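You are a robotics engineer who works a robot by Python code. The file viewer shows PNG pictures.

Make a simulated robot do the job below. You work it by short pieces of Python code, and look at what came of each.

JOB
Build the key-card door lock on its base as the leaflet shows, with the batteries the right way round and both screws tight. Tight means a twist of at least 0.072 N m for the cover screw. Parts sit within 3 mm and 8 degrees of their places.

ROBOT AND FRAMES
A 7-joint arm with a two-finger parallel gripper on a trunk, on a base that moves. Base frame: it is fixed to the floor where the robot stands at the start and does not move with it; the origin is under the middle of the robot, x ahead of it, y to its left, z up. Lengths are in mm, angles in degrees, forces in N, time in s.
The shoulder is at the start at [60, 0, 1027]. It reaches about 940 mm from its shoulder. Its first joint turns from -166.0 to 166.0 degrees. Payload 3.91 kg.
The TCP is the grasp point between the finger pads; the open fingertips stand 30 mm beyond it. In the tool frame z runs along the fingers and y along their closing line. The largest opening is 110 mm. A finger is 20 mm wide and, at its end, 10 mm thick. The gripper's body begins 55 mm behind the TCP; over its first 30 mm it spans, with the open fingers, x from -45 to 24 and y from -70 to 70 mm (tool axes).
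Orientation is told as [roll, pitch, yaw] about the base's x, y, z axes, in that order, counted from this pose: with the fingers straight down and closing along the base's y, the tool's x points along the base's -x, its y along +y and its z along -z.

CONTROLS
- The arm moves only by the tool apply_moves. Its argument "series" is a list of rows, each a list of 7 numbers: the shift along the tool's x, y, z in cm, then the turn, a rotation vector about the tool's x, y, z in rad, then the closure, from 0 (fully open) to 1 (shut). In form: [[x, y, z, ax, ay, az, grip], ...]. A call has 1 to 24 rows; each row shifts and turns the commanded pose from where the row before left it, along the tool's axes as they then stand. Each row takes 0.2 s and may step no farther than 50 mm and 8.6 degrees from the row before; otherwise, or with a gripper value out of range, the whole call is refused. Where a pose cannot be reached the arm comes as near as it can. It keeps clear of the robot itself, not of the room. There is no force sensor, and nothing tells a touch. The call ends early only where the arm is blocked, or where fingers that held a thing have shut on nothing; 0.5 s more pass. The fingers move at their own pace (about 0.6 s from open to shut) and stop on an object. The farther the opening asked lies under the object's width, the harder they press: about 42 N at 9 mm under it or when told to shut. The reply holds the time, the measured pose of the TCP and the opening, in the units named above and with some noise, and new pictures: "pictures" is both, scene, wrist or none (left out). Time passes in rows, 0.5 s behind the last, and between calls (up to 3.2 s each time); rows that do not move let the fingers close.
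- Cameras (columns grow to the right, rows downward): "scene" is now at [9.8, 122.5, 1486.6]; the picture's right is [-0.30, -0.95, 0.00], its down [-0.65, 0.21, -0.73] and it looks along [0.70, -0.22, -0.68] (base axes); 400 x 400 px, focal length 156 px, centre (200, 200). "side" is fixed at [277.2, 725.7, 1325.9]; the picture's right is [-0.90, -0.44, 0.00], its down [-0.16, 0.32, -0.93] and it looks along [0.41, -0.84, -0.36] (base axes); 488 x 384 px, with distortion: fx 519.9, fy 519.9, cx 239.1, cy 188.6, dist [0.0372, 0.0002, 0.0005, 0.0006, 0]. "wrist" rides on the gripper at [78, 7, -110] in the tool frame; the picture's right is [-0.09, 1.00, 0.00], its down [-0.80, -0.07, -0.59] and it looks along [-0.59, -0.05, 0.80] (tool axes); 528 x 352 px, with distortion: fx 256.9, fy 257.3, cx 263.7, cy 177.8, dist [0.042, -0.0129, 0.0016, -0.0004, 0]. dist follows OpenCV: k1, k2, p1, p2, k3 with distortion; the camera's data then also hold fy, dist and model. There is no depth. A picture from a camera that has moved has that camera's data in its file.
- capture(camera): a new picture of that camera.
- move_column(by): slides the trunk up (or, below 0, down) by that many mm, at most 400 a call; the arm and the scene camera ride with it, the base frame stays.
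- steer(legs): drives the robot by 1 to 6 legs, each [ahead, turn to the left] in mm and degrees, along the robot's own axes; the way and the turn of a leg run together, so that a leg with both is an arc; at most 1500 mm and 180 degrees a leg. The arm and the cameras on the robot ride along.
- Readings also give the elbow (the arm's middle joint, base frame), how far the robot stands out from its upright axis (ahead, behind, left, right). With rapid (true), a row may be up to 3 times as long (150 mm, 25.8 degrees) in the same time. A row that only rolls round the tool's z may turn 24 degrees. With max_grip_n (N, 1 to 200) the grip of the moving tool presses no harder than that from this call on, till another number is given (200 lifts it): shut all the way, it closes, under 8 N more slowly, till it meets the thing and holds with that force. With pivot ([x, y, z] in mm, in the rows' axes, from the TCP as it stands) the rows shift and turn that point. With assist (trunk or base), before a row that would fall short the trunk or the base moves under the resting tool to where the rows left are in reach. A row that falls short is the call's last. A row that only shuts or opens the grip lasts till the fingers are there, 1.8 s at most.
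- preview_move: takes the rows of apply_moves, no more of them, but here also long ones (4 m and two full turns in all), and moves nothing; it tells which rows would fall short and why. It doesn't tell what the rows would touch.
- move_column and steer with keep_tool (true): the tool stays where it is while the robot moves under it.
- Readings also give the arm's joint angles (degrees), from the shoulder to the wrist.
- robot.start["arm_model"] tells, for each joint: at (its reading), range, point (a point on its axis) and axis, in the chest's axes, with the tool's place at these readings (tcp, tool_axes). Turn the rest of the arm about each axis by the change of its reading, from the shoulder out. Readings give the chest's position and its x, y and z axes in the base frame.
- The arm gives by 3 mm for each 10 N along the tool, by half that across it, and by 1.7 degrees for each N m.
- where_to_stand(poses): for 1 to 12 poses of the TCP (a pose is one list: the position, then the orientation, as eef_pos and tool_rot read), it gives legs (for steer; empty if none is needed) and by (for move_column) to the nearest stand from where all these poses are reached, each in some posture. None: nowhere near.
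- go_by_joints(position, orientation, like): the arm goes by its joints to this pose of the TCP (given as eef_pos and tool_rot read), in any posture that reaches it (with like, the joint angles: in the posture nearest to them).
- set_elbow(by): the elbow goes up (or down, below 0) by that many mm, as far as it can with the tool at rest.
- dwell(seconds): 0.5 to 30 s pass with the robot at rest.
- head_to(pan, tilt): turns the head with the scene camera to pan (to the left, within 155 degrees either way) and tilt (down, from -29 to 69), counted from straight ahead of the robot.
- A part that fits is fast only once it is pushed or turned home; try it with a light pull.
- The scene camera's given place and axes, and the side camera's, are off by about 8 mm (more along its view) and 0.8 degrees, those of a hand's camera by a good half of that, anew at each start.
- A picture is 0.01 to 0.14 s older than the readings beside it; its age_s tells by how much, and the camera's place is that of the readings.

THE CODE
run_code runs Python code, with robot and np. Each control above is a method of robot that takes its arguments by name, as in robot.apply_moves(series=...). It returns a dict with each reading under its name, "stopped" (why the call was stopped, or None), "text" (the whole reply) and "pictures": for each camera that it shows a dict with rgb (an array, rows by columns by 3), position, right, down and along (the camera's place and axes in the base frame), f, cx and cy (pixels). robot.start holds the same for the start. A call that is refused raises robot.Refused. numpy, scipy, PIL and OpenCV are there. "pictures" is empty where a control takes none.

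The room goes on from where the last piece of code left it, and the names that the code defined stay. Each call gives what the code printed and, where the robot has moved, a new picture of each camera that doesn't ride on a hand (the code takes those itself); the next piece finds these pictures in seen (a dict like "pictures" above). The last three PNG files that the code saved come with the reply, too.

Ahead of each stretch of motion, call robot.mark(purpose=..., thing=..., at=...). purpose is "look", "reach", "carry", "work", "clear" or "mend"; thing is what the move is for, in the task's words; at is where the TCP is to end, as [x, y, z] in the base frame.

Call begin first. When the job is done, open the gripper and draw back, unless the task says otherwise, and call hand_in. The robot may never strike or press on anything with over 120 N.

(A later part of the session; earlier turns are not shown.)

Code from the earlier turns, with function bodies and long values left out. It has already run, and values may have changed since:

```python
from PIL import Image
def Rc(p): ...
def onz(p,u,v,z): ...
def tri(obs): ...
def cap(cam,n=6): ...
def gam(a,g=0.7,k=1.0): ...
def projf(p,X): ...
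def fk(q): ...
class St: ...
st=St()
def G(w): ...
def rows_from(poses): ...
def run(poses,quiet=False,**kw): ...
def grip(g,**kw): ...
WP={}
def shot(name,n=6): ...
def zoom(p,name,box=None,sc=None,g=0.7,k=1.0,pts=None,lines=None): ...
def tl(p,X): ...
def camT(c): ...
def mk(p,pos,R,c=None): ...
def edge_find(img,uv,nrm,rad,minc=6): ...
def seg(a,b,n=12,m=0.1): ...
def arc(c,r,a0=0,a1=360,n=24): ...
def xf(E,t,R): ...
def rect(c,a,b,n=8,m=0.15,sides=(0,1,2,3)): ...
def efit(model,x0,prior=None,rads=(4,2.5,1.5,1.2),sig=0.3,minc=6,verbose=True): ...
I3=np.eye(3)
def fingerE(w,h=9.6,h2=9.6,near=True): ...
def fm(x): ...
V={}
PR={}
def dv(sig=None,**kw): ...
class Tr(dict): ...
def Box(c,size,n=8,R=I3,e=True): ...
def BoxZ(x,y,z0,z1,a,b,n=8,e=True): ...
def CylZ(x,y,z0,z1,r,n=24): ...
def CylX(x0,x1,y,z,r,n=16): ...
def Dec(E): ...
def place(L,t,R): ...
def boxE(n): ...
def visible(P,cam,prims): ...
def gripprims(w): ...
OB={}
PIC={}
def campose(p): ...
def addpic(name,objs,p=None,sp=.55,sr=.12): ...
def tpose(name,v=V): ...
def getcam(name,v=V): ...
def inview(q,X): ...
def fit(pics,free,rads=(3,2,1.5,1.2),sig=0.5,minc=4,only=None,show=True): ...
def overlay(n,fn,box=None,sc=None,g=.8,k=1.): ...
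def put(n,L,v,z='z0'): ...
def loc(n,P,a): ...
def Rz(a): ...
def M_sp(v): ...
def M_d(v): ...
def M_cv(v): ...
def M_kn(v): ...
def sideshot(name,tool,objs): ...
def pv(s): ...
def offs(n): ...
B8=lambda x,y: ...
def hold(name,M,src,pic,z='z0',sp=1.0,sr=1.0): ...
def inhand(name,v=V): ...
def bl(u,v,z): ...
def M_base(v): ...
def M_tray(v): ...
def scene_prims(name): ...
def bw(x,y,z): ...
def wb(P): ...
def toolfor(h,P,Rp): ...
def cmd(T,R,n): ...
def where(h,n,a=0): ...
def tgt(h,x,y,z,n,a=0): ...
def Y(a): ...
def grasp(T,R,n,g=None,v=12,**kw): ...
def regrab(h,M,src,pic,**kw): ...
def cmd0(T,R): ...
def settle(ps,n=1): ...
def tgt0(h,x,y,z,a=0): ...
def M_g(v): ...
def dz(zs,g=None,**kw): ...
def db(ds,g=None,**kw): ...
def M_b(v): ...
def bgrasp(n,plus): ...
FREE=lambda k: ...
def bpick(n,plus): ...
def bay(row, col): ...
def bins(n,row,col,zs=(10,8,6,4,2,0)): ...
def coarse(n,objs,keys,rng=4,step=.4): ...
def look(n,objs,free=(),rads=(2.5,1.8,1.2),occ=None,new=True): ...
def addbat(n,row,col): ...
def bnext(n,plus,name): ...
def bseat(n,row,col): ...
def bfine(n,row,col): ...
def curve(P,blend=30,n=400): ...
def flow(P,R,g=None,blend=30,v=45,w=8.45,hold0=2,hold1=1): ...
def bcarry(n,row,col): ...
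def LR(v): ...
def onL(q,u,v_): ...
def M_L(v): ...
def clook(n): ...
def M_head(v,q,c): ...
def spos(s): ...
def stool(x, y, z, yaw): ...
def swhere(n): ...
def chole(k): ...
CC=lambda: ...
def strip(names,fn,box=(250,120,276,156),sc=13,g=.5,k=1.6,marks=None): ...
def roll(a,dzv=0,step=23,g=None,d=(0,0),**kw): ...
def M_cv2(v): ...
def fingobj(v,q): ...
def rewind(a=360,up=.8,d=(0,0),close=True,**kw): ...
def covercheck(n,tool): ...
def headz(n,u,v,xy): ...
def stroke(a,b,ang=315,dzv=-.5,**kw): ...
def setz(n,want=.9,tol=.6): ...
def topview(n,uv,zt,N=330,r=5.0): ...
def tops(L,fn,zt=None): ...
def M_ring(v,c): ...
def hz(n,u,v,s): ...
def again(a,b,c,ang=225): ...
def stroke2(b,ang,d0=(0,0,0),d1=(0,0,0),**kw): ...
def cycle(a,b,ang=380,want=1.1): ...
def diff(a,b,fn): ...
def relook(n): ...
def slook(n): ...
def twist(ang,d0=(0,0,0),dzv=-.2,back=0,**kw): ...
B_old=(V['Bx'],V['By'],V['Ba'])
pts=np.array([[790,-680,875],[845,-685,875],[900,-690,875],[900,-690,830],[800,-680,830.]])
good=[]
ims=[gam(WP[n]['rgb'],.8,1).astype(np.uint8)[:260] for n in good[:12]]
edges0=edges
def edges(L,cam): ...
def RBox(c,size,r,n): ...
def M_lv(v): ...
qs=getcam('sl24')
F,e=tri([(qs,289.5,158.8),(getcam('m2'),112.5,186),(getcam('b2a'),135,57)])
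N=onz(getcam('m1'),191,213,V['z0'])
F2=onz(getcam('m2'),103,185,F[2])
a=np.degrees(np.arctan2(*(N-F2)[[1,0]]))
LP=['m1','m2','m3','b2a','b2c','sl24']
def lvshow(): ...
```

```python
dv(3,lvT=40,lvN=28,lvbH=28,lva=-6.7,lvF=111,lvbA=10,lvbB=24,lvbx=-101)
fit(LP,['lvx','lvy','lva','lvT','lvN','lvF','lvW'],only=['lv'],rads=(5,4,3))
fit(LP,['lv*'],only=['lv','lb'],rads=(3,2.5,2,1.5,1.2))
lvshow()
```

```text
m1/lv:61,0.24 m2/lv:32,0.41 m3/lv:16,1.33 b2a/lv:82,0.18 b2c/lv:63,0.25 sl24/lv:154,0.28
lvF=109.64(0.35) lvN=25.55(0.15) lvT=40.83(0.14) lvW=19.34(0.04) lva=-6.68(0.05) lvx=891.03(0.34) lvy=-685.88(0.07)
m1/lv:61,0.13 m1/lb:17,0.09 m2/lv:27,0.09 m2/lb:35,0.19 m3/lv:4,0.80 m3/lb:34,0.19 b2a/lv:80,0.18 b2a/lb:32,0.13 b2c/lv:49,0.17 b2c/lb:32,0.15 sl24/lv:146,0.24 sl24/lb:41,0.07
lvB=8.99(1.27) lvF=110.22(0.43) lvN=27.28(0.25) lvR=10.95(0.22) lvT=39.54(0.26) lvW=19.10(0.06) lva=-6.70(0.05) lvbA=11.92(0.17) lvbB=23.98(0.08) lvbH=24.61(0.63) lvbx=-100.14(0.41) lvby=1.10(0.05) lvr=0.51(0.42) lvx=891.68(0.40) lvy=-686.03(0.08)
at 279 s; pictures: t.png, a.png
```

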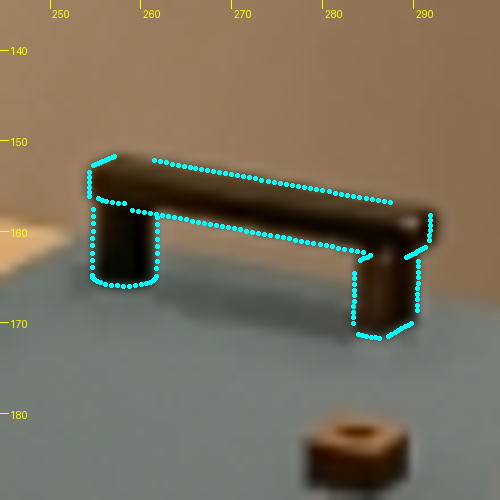

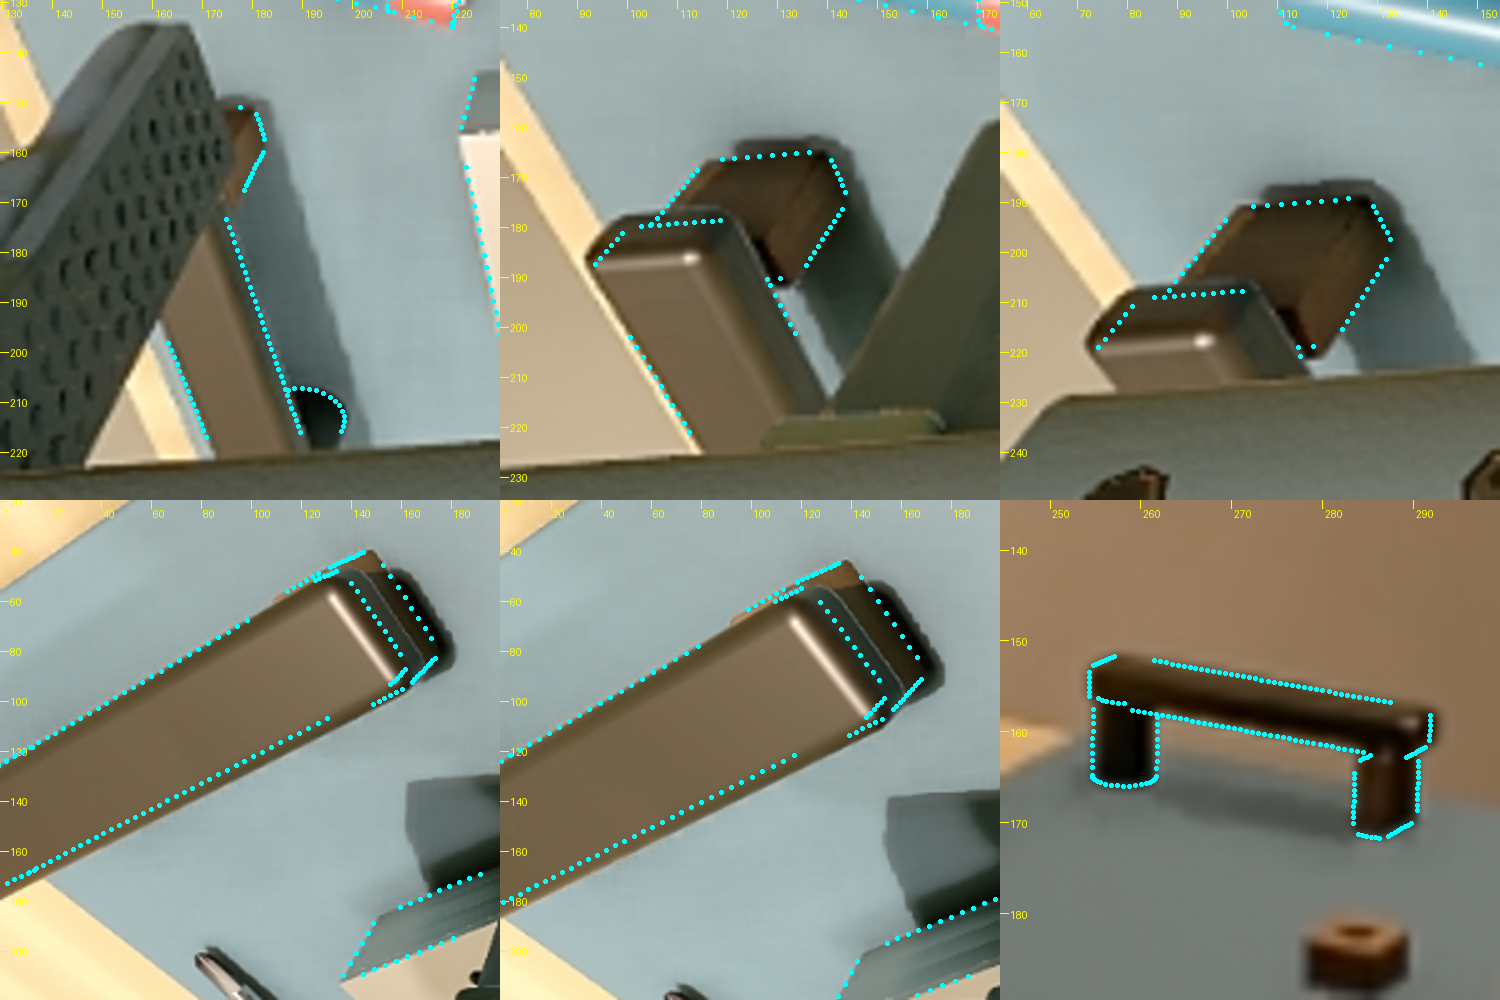

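```python
dv(2,lvF=113,lvW=20,lvN=26,lvT=40,lvbH=26,lvby=0,lvB=10,lvR=10.5); dv(.3,lvr=2.5)
fit(LP,['lv*'],only=['lv','lb'],rads=(2,1.5,1.2,1.2))
lvshow()
for yaw in (-6.7,173.3):
    print(yaw,robot.where_to_stand(poses=[[892,-686,880,0,0,yaw],[892,-686,960,0,0,yaw],[692,-58,930,0,0,yaw]]))
```

```text
m1/lv:58,0.15 m1/lb:17,0.07 m2/lv:33,0.09 m2/lb:31,0.29 m3/lv:16,0.50 m3/lb:33,0.20 b2a/lv:82,0.18 b2a/lb:30,0.26 b2c/lv:57,0.19 b2c/lb:34,0.23 sl24/lv:152,0.20 sl24/lb:38,0.08
lvB=9.65(1.13) lvF=113.83(0.40) lvN=26.23(0.19) lvR=10.96(0.17) lvT=40.68(0.19) lvW=19.12(0.05) lva=-6.70(0.05) lvbA=12.42(0.18) lvbB=23.49(0.10) lvbH=24.17(0.44) lvbx=-99.82(0.39) lvby=0.82(0.06) lvr=2.24(0.24) lvx=891.63(0.38) lvy=-686.02(0.08)
-6.7 {'stopped': None, 'text': 'legs: [[0.0, -90.0], [150.0, 0.0], [0.0, 90.0]]\nby: 100.0', 'legs': [[0.0, -90.0], [150.0, 0.0], [0.0, 90.0]], 'by': 100.0, 'pictures': {}}
173.3 {'stopped': None, 'text': 'legs: [[0.0, -90.0], [150.0, 0.0], [0.0, 90.0]]\nby: 100.0', 'legs': [[0.0, -90.0], [150.0, 0.0], [0.0, 90.0]], 'by': 100.0, 'pictures': {}}
at 279 s; pictures: scene, side, t.png, a.png
```

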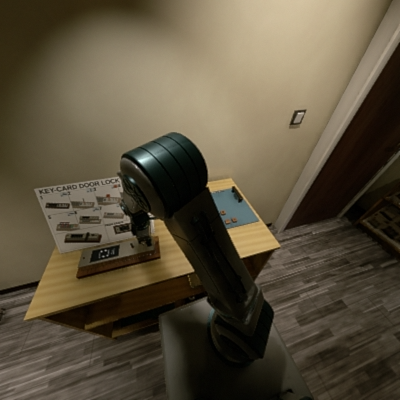

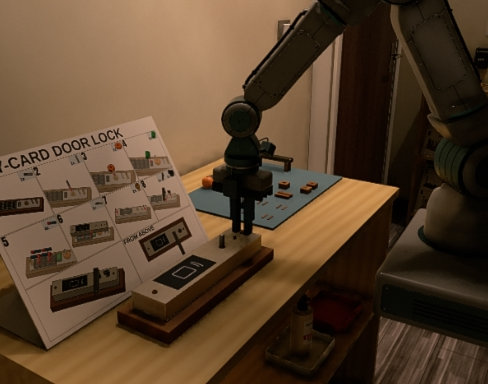

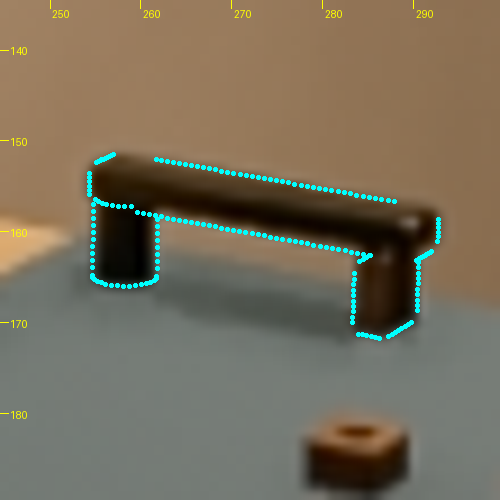

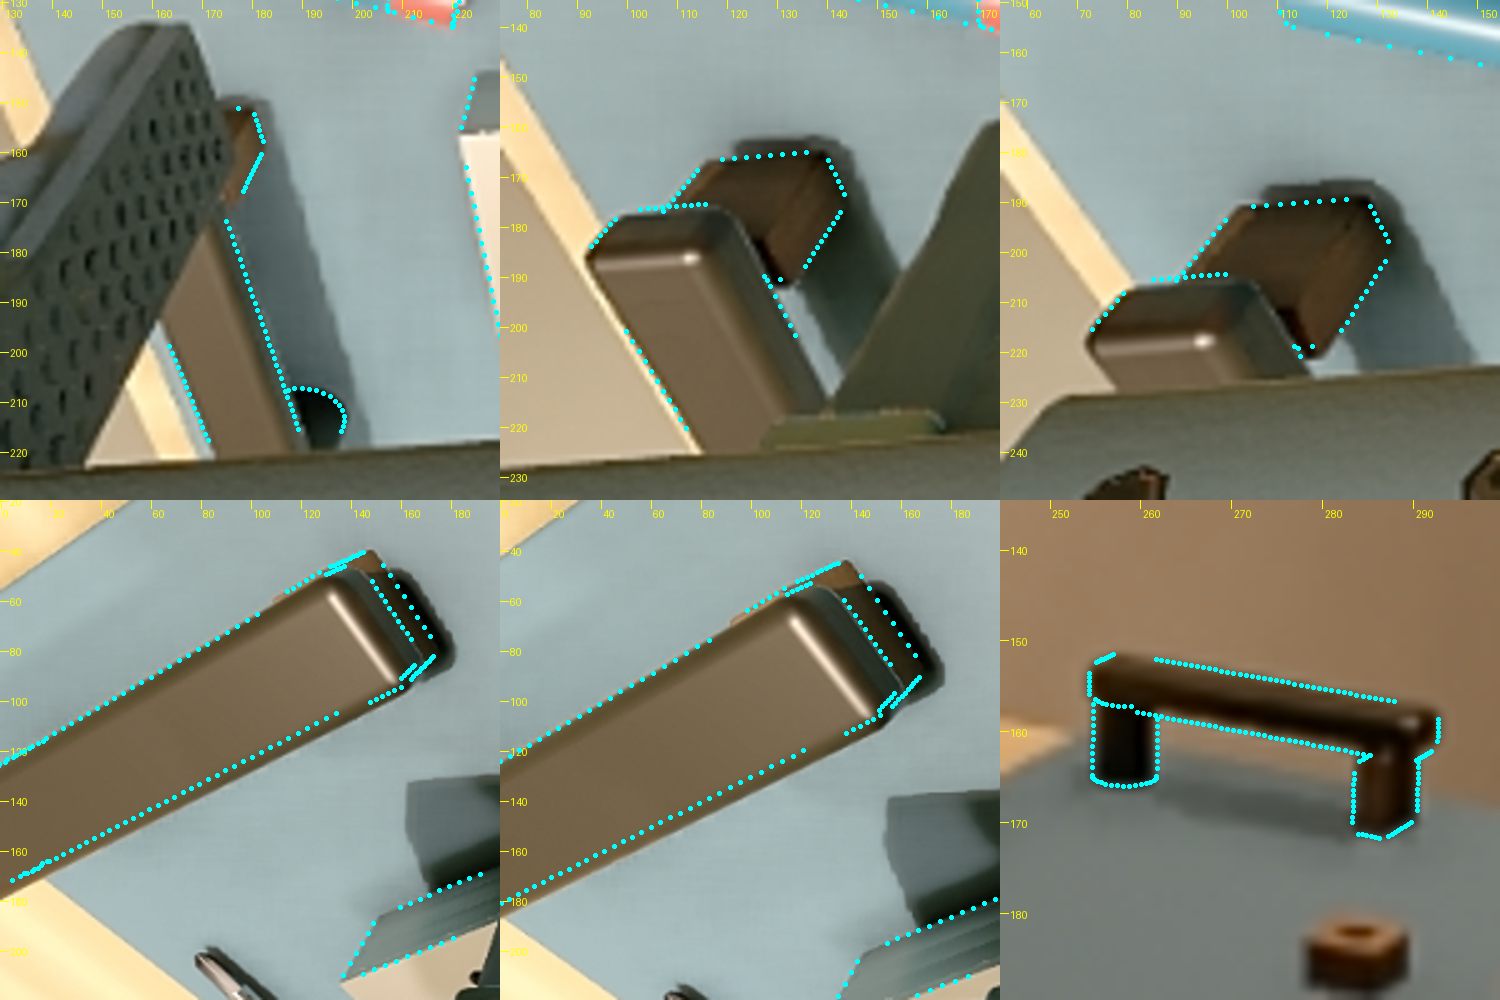

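```python
dv(1,lvF=113.0); fit(LP,['lv*'],only=['lv','lb'],rads=(1.0,1.0),show=False); pv('lvx lvy lva lvF lvN lvT lvW lvR')
R=Y(-6.7)
ps=[(st.p+[0,0,60],st.R,st.g),(np.array([880,-660,920.]),R,G(35)),(np.array([892,-686,905.]),R,G(35)),(np.array([892,-686,885.]),R,G(35))]
print(robot.preview_move(series=rows_from(ps))['text'])
sv={k:V[k] for k in ['Bx','By','Ba']}; V['Bx'],V['By'],V['Ba']=B_old
pv('Sx Sy Srx Sry Sa ST')
for grp in (['r8','r9','r10','r11'],['r12','r13','r14','r15'],['r16','r17','r18']):
    for n in grp: PIC[n]['objs']=['C','S','pin']; PIC[n]['occ']=[]
    fit(grp,['Sx','Sy','Srx','Sry','Sa','ST'],only=['S'],rads=(2,1.5,1.2))
V.update(sv)
```

```text
lvx=891.64 lvy=-686.00 lva=-6.71 lvF=113.06 lvN=25.98 lvT=40.74 lvW=19.18 lvR=10.96
every row is in reach
Sx=0.00 Sy=-0.30 Srx=1.20 Sry=0.30 Sa=0.00 ST=55.00
r8/S:42,0.28 r9/S:39,0.37 r10/S:38,0.45 r11/S:41,0.49
ST=56.25(0.19) Sa=-1.26(0.61) Srx=1.75(0.34) Sry=1.61(0.48) Sx=-0.45(0.38) Sy=0.69(0.27)
r12/S:44,0.21 r13/S:44,0.22 r14/S:45,0.29 r15/S:44,0.21
ST=54.59(0.27) Sa=-3.05(0.54) Srx=-0.22(0.45) Sry=0.90(0.55) Sx=-0.81(0.43) Sy=0.32(0.37)
r16/S:41,0.21 r17/S:44,0.32 r18/S:44,0.22
ST=54.79(0.32) Sa=-2.76(0.61) Srx=-0.38(0.48) Sry=0.95(0.62) Sx=-0.76(0.50) Sy=0.09(0.40)
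at 279 s; pictures: scene, side
```

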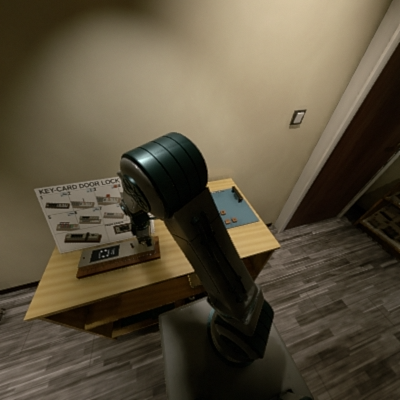

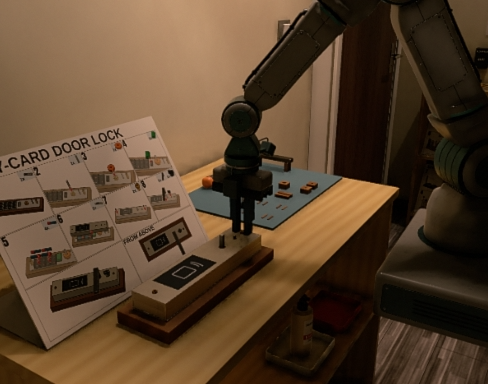

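```python
robot.mark(purpose='clear',thing='second cover screw',at=[float(x) for x in st.p+[0,0,70]])
r=robot.move_column(by=70); st.last=r; st.p=st.p+[0,0,70]; print(r['text'])
T=np.array([V['lvx'],V['lvy'],925.])+Rz(V['lva'])@[-4,38,0]
robot.mark(purpose='reach',thing='lever handle',at=[float(V['lvx']),float(V['lvy']),885.])
run(settle(flow([T],Y(V['lva']),G(36),hold0=0,hold1=1)),max_grip_n=200)
p=shot('v1'); addpic('v1',['lv','lb','sb','kR','kL'],sp=1.2,sr=.15); p['p0']=(campose(p)[0]+p['mp'])/2
coarse('v1',['lv','lb','sb'],['v1_0','v1_1']); fit(['v1'],['v1_*'],rads=(2.5,1.8,1.2)); offs('v1'); overlay('v1','a.png')
```

```text
time_s: 280.9
eef_pos: [683.0, -127.6, 978.2]
tool_rot: [0.3, -0.2, 83.1]
opening: 16.2
joint angles: [-39.0, 23.9, -10.9, 116.9, 7.4, 39.9, -64.1]
elbow: [446.3, -218.6, 1429.3]
trunk travel left (down, up): [-542.0, 68.0]
robot x, y, heading: [228.5, -312.8, -4.3]
stands out: [498.0, 256.0, 272.0, 258.0]
chest position: [229.9, -313.6, 1095.9]
chest axes: [[0.9971, -0.0757, 0.0], [0.0757, 0.9971, -0.0001], [0.0, 0.0001, 1.0]]
head pan, tilt: [-17.7, 43.0]
t 284.4 pos [891.5, -648.7, 924.0] rot [0.4, 0.0, -6.7] open 36.3 err [-0.61 -0.91 -1.  ] [ 0.4  -0.05  0.01] q [12.5, 64.9, -29.4, 52.7, 28.9, 68.5, -35.1] chest z 1096.2
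v1/lv:81,0.09
v1_0=0.41(0.40) v1_1=-0.28(0.27) v1_2=-1.91(0.54) v1_3=-0.02(0.14) v1_4=-0.05(0.14) v1_5=-0.05(0.09)
v1 true [ 891.63 -648.89  922.  ] [ 0.36  0.   -6.73] minus cmd [-0.48 -1.1  -3.  ] [ 0.36 -0.04 -0.03]
at 284 s; pictures: scene, side, a.png
```

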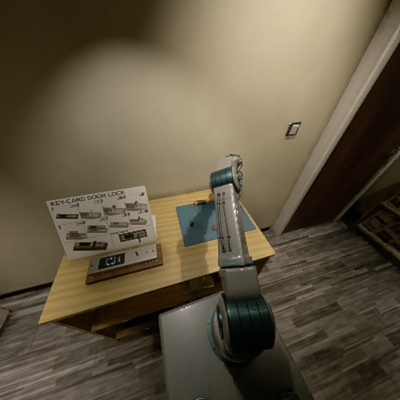

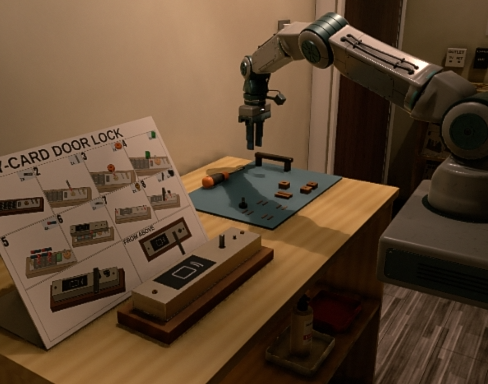

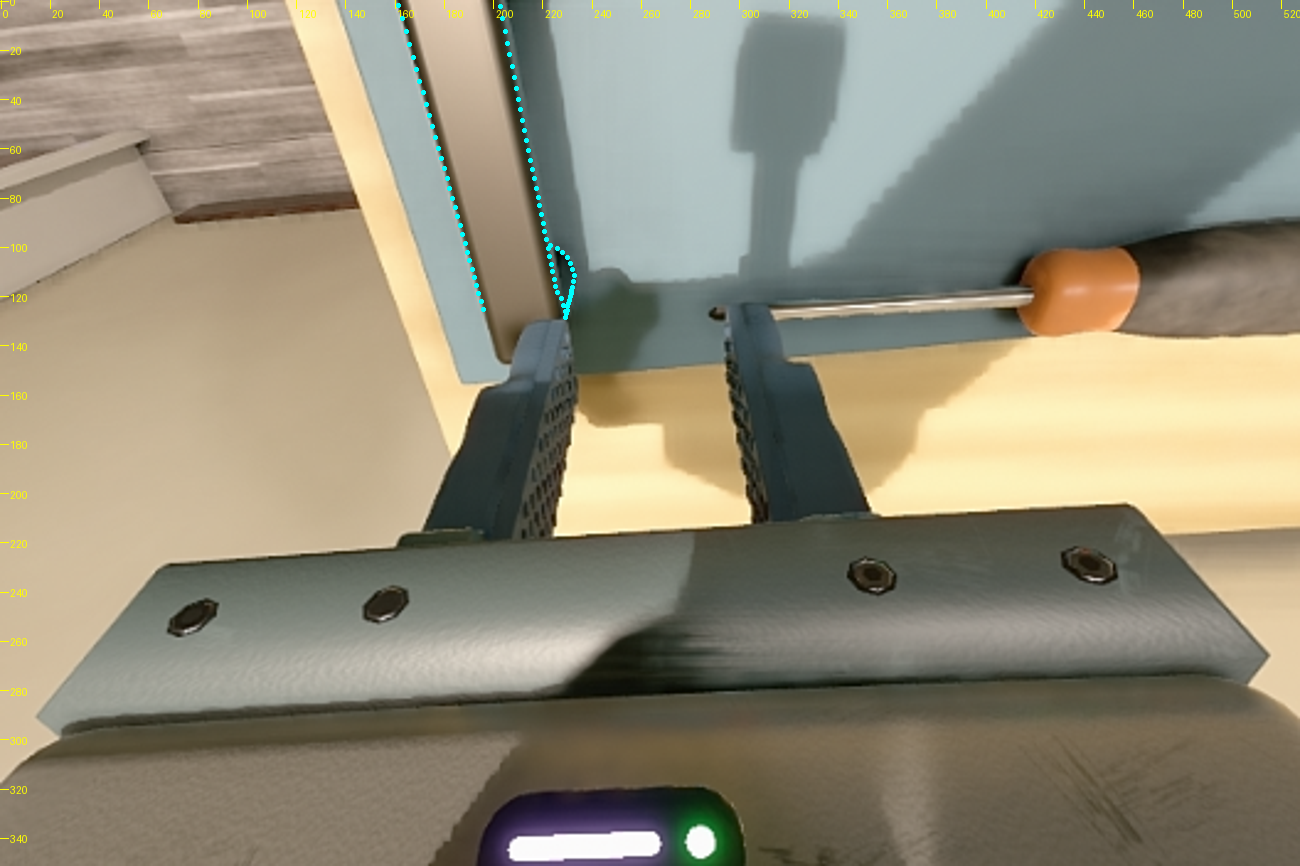

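```python
WP['v1']['rgb']=cap('wrist',16)['rgb']; PIC['v1']['objs']=['lv','lb']
q=getcam('v1'); E=edges(OB['lv'](V,q),q['position'])[:,0]; zoom(WP['v1'],'a.png',(180,85,260,160),12,.5,1.3,pts=projf(q,E[visible(E,q['position'],OB['lv'](V,q))]))
sideshot('sv1','v1',['fing','lv','lb','C','wood','S','kn'])
overlay('sv1','b.png',(205,215,265,260),sc=20,g=.6)
overlay('sv1','c.png',(235,120,305,180),sc=16,g=.6)
```

```text
at 284 s; pictures: a.png, b.png, c.png
```

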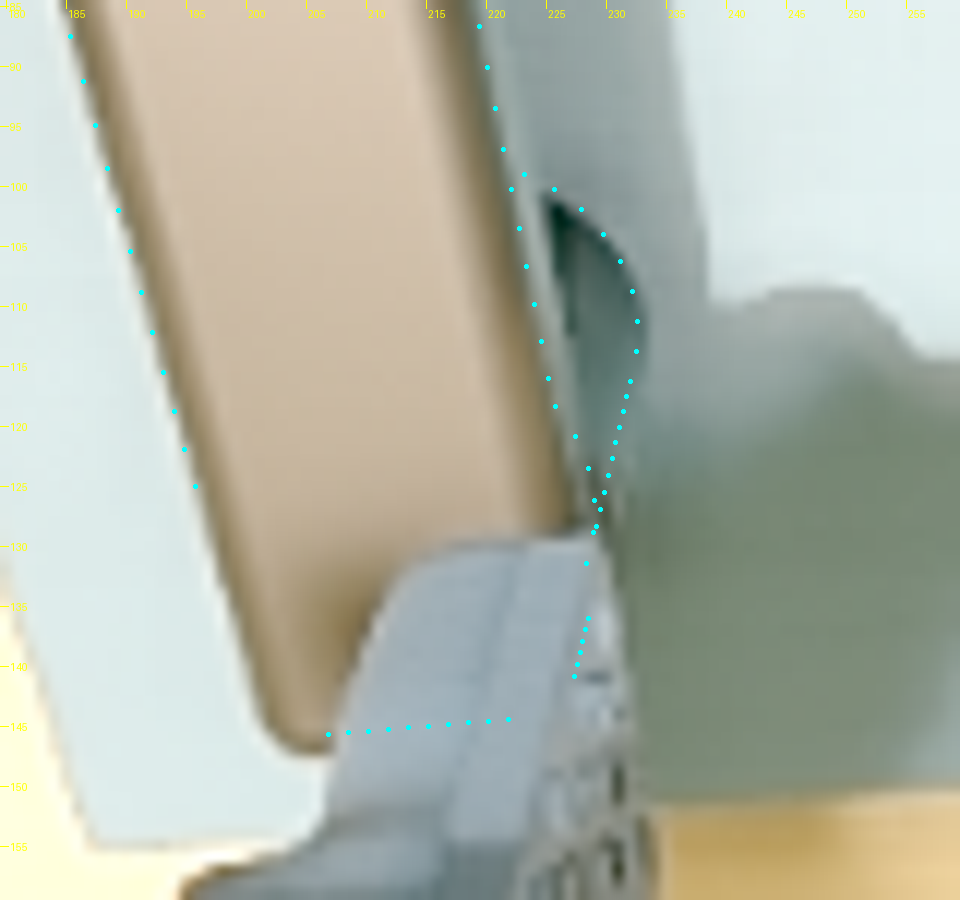

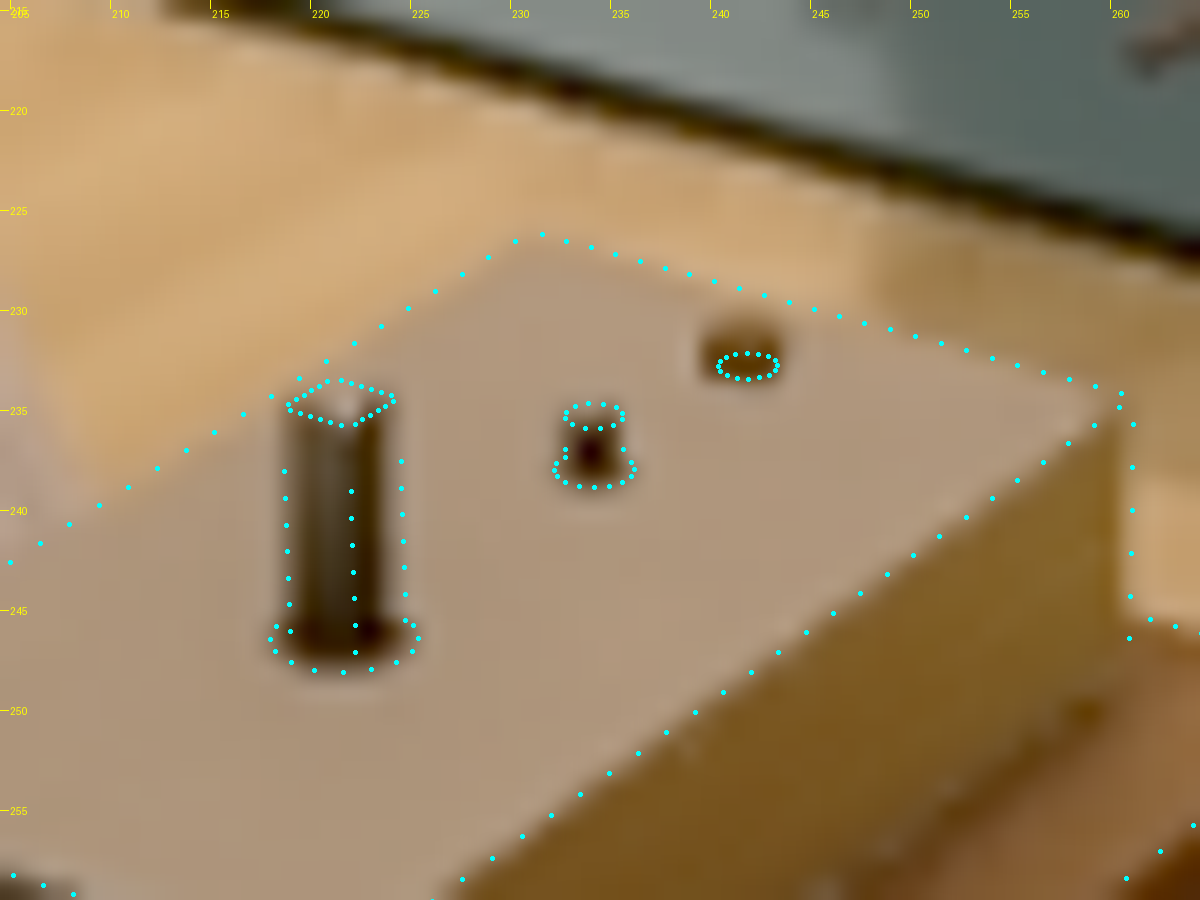

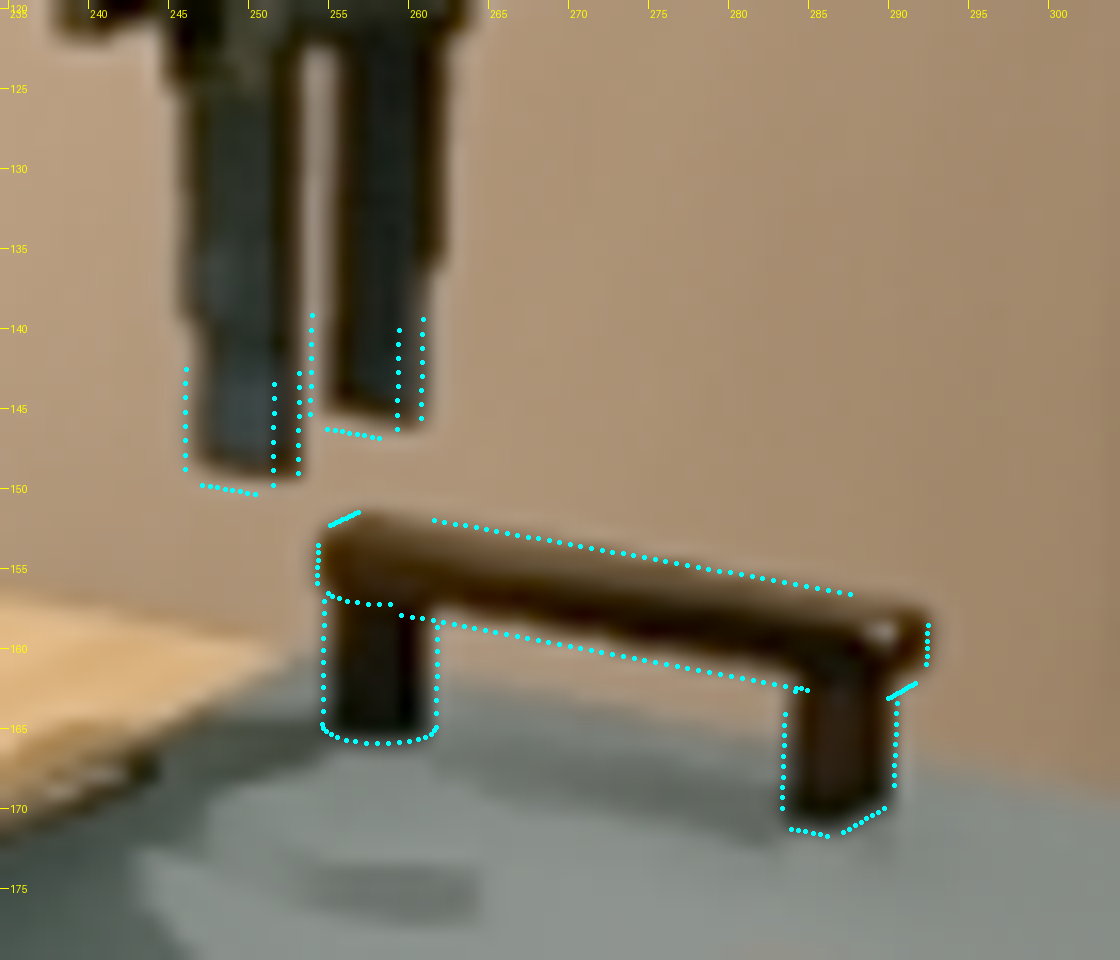

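```python
from scipy.optimize import least_squares
def ptfit(obs,keys,sig=.35):
    """obs: (pic,obj,[uv]) - picked points lie on the nearest visible model edge"""
    def res(x):
        for k,a in zip(keys,x): V[k]=a
        out=[]
        for n,o,U in obs:
            q=getcam(n); L=OB[o](V,q); E=edges(L,q['position']); E=E[visible(E[:,0],q['position'],L)&inview(q,E[:,0])]
            uv=projf(q,E[:,0]); t=projf(q,E[:,0]+.05*E[:,1])-uv; t/=np.linalg.norm(t,axis=1)[:,None]
            for u in U:
                j=np.linalg.norm(uv-u,axis=1).argmin(); out.append((t[j,0]*(u-uv[j])[1]-t[j,1]*(u-uv[j])[0])/sig)
        return np.r_[out,[(V[k]-PR[k][0])/PR[k][1] for k in keys]]
    s=least_squares(res,[V[k] for k in keys],diff_step=None,x_scale=1.0,method='lm'); r=res(s.x); print((r[:-len(keys)]*sig).round(2)); pv(' '.join(keys))
dv(.4,lvW=20,lvT=40,lvN=26); dv(.5,lvR=10.8,lvB=10.5); V['v1_2']=-.3
ptfit([('v1','lv',np.array([(225.5,100.6),(227.5,102),(230,104.3),(232.3,107.5),(233.5,112),(232.7,118),(231.3,124),(185.4,87.5),(190.7,106),(196.4,125),(224.0,98),(205.5,147.3)]))],['v1_0','v1_1','v1_2','v1_5','lvW','lvR','lvB','lvT'])
offs('v1')
Rg=Y(V['lva']); Tg=np.array([V['lvx'],V['lvy'],V['z0']+27.5+31.8])-Rg@[0,-.55,0]
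c,cR=cmd(Tg,Rg,'v1')
run(settle(flow([c+[0,0,24],c],cR,G(34),blend=[(14,8)],v=22,hold0=0)))
look('v2',['lv']); overlay('v2','a.png',(180,0,340,200),g=.6)
sideshot('sv2','v2',['fing','lv','lb']); overlay('sv2','c.png',(235,120,305,180),sc=16,g=.6)
```

```text
[-0.48 -0.53 -0.35 -0.04  0.1  -0.15 -0.13  0.23  0.06 -0.39  1.23  0.13]
v1_0=-0.60 v1_1=-0.04 v1_2=-0.55 v1_5=-0.04 lvW=19.93 lvR=11.41 lvB=10.82 lvT=40.07
v1 true [ 890.62 -648.65  923.36] [ 0.36  0.   -6.73] minus cmd [-1.48 -0.85 -1.64] [ 0.36 -0.04 -0.02]
t 286.0 pos [893.6, -684.4, 888.5] rot [-0.2, 0.1, -6.7] open 33.2 err [0.41 0.2  1.6 ] [ 0.17  0.08 -0.01] q [17.2, 72.0, -28.5, 43.0, 28.7, 69.9, -35.1] chest z 1096.2
v2 true [ 894.19 -682.94  892.78] [-0.11  0.24 -6.62] minus cmd [1.   1.66 5.88] [0.27 0.21 0.07]
at 286 s; pictures: scene, side, a.png, c.png
```

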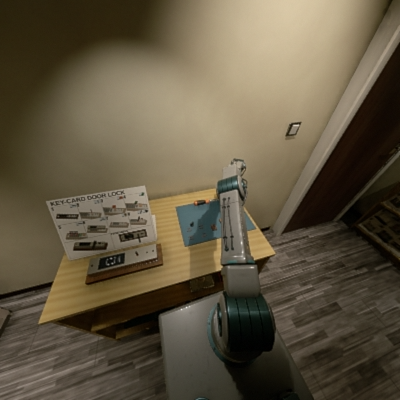

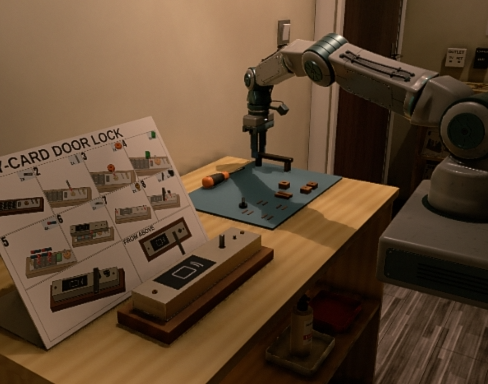

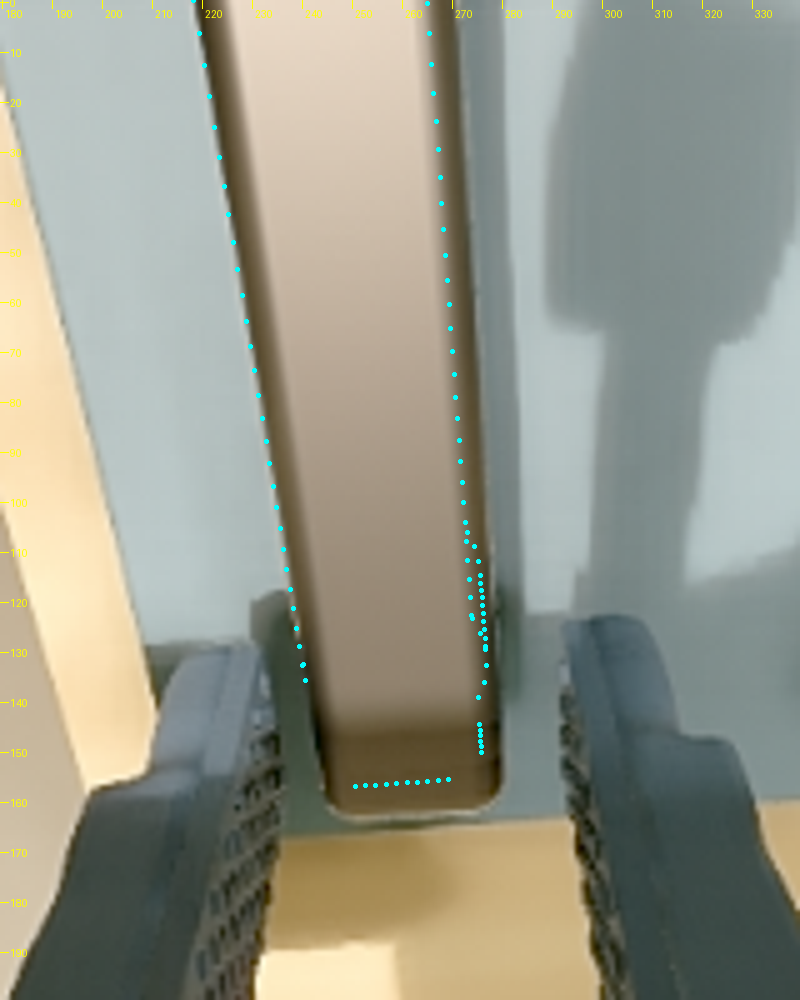

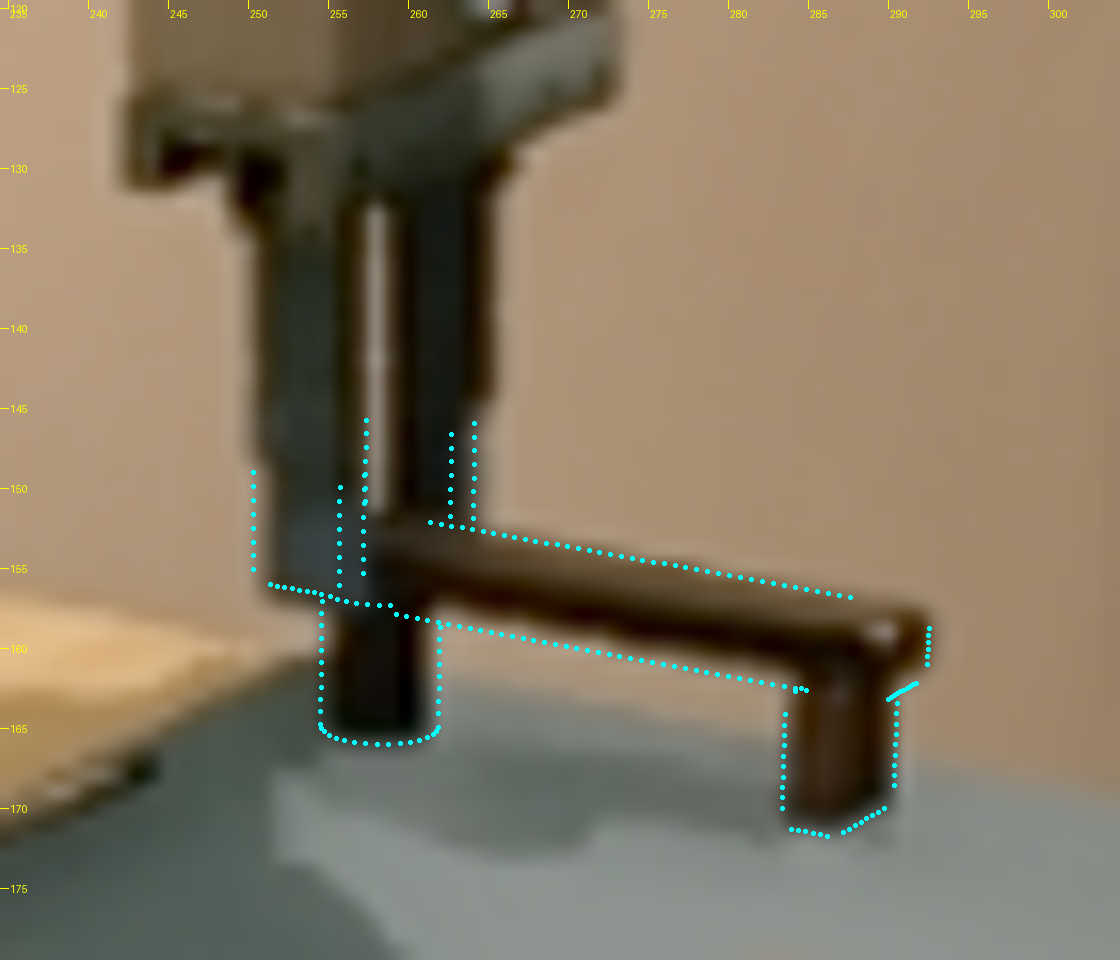

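```python
def refine(n,U,nr,rad=1.3):
    U=np.array(U,float); nr=np.tile(np.array(nr,float),(len(U),1)); d,ok,c=edge_find(PIC[n]['p']['rgb'],U,nr,rad,3); return (U+d[:,None]*nr)[ok]
for i in range(6): V['v2_%d'%i]=0
lin=lambda a,b,n:np.linspace(a,b,n)
U2=np.r_[refine('v2',lin((218.6,4),(237.5,112),8),(1,0)),refine('v2',lin((271,4),(277.6,110),8),(1,0)),refine('v2',lin((252,162.7),(272,161.7),5),(0,1))]
U1=np.array([(225.5,100.6),(227.5,102),(230,104.3),(232.3,107.5),(233.5,112),(232.7,118),(231.3,124),(185.4,87.5),(190.7,106),(196.4,125),(205.5,147.3)])
dv(.4,lvW=20,lvT=40,lvN=26); dv(.4,lvR=11,lvB=11)
ptfit([('v2','lv',U2),('v1','lv',U1)],['v2_%d'%i for i in range(6)]+['v1_0','v1_1','v1_2','lvW','lvR','lvB'])
offs('v1');offs('v2'); overlay('v2','a.png',(180,0,340,200),g=.6); overlay('sv2','c.png',(235,120,305,180),sc=16,g=.6); print(Tg)
```

```text
[ 0.14  0.1   0.06  0.14 -0.03  0.05 -0.13  0.06  0.11 -0.14 -0.02 -0.15 -0.03 -0.16 -0.03 -0.03 -0.14 -0.02 -0.15 -0.03  0.33  0.   -0.12 -0.13
  0.07  0.05 -0.05 -0.02  0.25  0.07 -0.38 -0.09]
v2_0=0.18 v2_1=-0.69 v2_2=-1.61 v2_3=-0.01 v2_4=-0.03 v2_5=-0.04 v1_0=-1.15 v1_1=-0.41 v1_2=0.01 lvW=21.19 lvR=10.90 lvB=10.83
v1 true [ 890.07 -649.02  923.92] [ 0.36  0.   -6.73] minus cmd [-2.04 -1.23 -1.08] [ 0.36 -0.04 -0.02]
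v2 true [ 893.74 -684.58  886.52] [-0.2   0.16 -6.65] minus cmd [ 0.55  0.02 -0.39] [0.18 0.14 0.04]
[ 891.7  -685.45  885.26]
at 286 s; pictures: a.png, c.png
```

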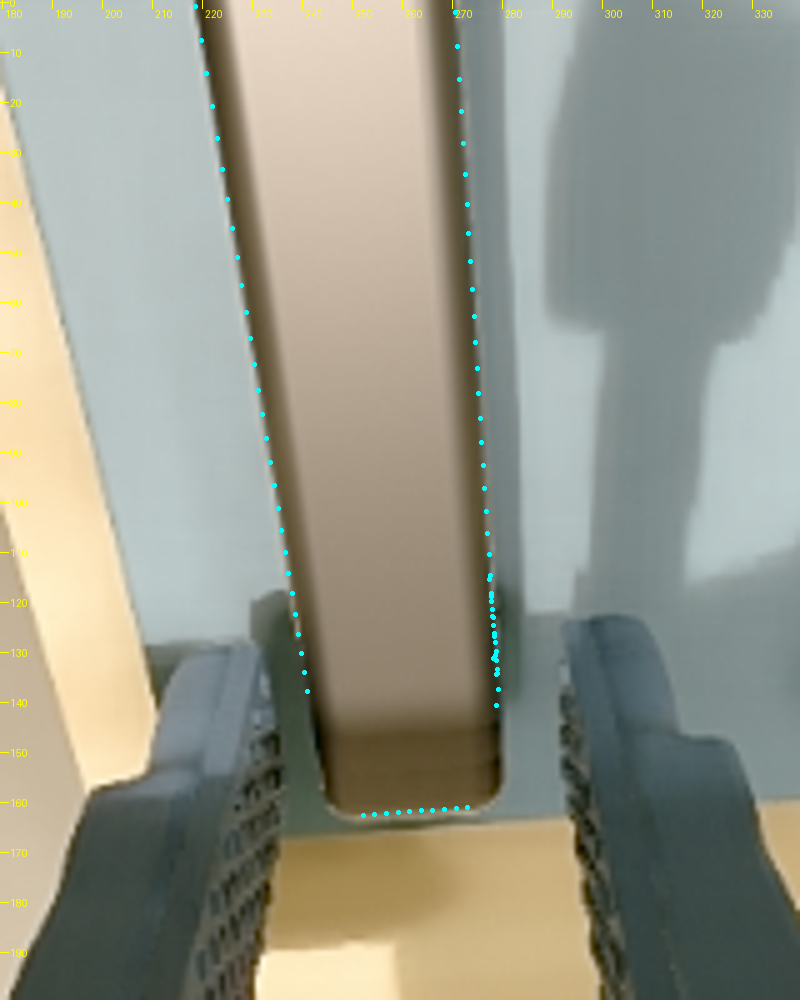

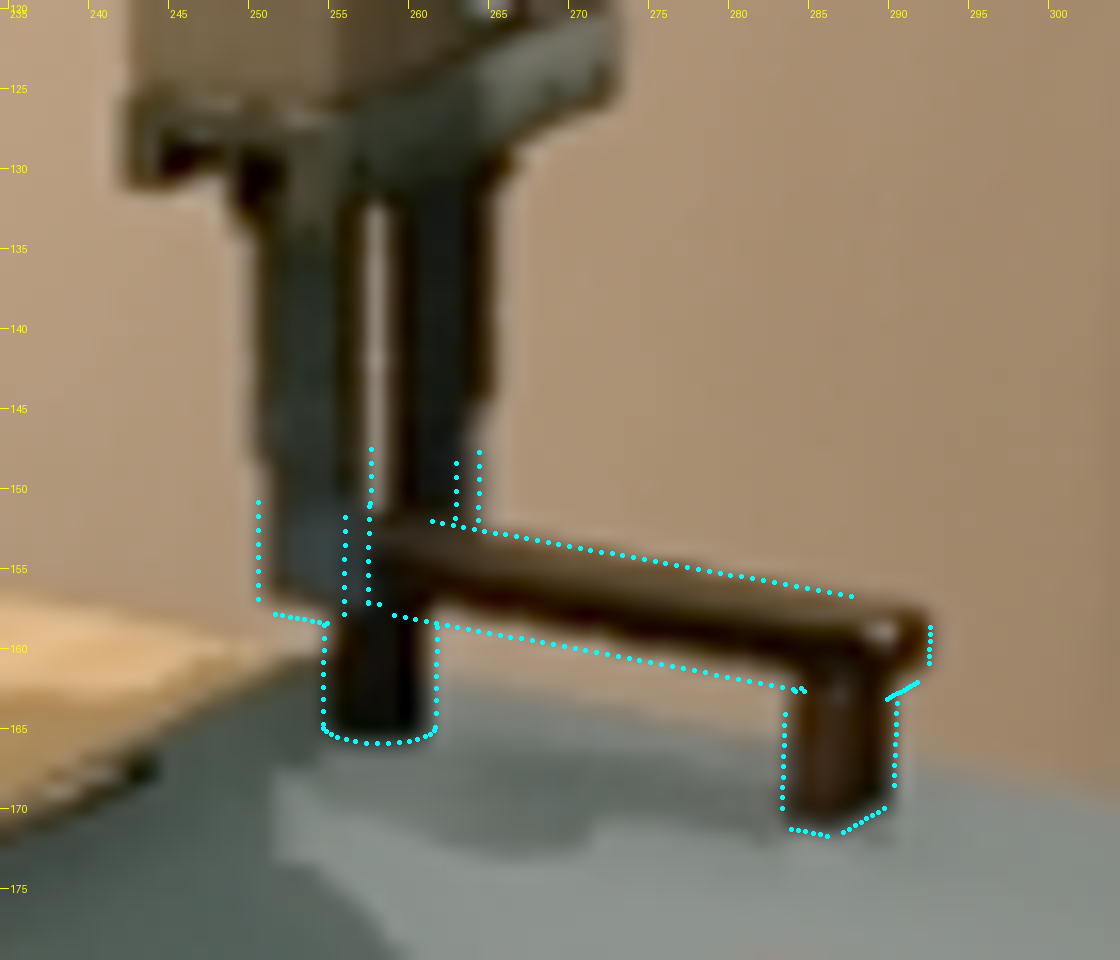

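```python
dv(.3,lvW=22); dv(.15,lvR=11,lvB=11)
ptfit([('v2','lv',U2),('v1','lv',U1)],['v2_%d'%i for i in range(6)]+['v1_0','v1_1','v1_2','lvW','lvR','lvB','lvT']); offs('v2')
Tg=np.array([V['lvx'],V['lvy'],V['z0']+19+31.8])+Rz(V['lva'])@[-1.5,0,0]-Rg@[0,-.55,0]
grasp(Tg,Rg,'v2',g=G(30),v=10)
p=shot('v3',12); addpic('v3',['lv'],sp=1.2,sr=.15); p['p0']=(campose(p)[0]+p['mp'])/2
overlay('v3','a.png',(180,0,340,200),g=.6); sideshot('sv3','v3',['fing','lv','lb']); overlay('sv3','c.png',(235,120,305,180),sc=16,g=.6)
```

```text
[ 0.04  0.01 -0.03  0.05 -0.12 -0.04 -0.22 -0.03  0.21 -0.04  0.07 -0.06  0.06 -0.07  0.05  0.05 -0.12 -0.01 -0.14 -0.02  0.35 -0.35 -0.17 -0.21
 -0.02 -0.05  0.04  0.08  0.23  0.05 -0.4  -0.09]
v2_0=-1.12 v2_1=-0.36 v2_2=0.56 v2_3=-0.01 v2_4=0.02 v2_5=-0.04 v1_0=-1.28 v1_1=-0.46 v1_2=0.31 lvW=21.67 lvR=10.87 lvB=11.00 lvT=39.80
v2 true [ 892.45 -684.25  888.68] [-0.21  0.21 -6.65] minus cmd [-0.74  0.35  1.77] [0.18 0.19 0.04]
t 287.3 pos [891.1, -684.9, 877.4] rot [-0.2, 0.1, -6.7] open 21.2 err [0.15 0.72 2.41] [-0.01  0.31  0.05] q [17.2, 72.5, -28.2, 44.0, 28.7, 68.5, -35.5] chest z 1096.2
at 287 s; pictures: scene, side, a.png, c.png
```

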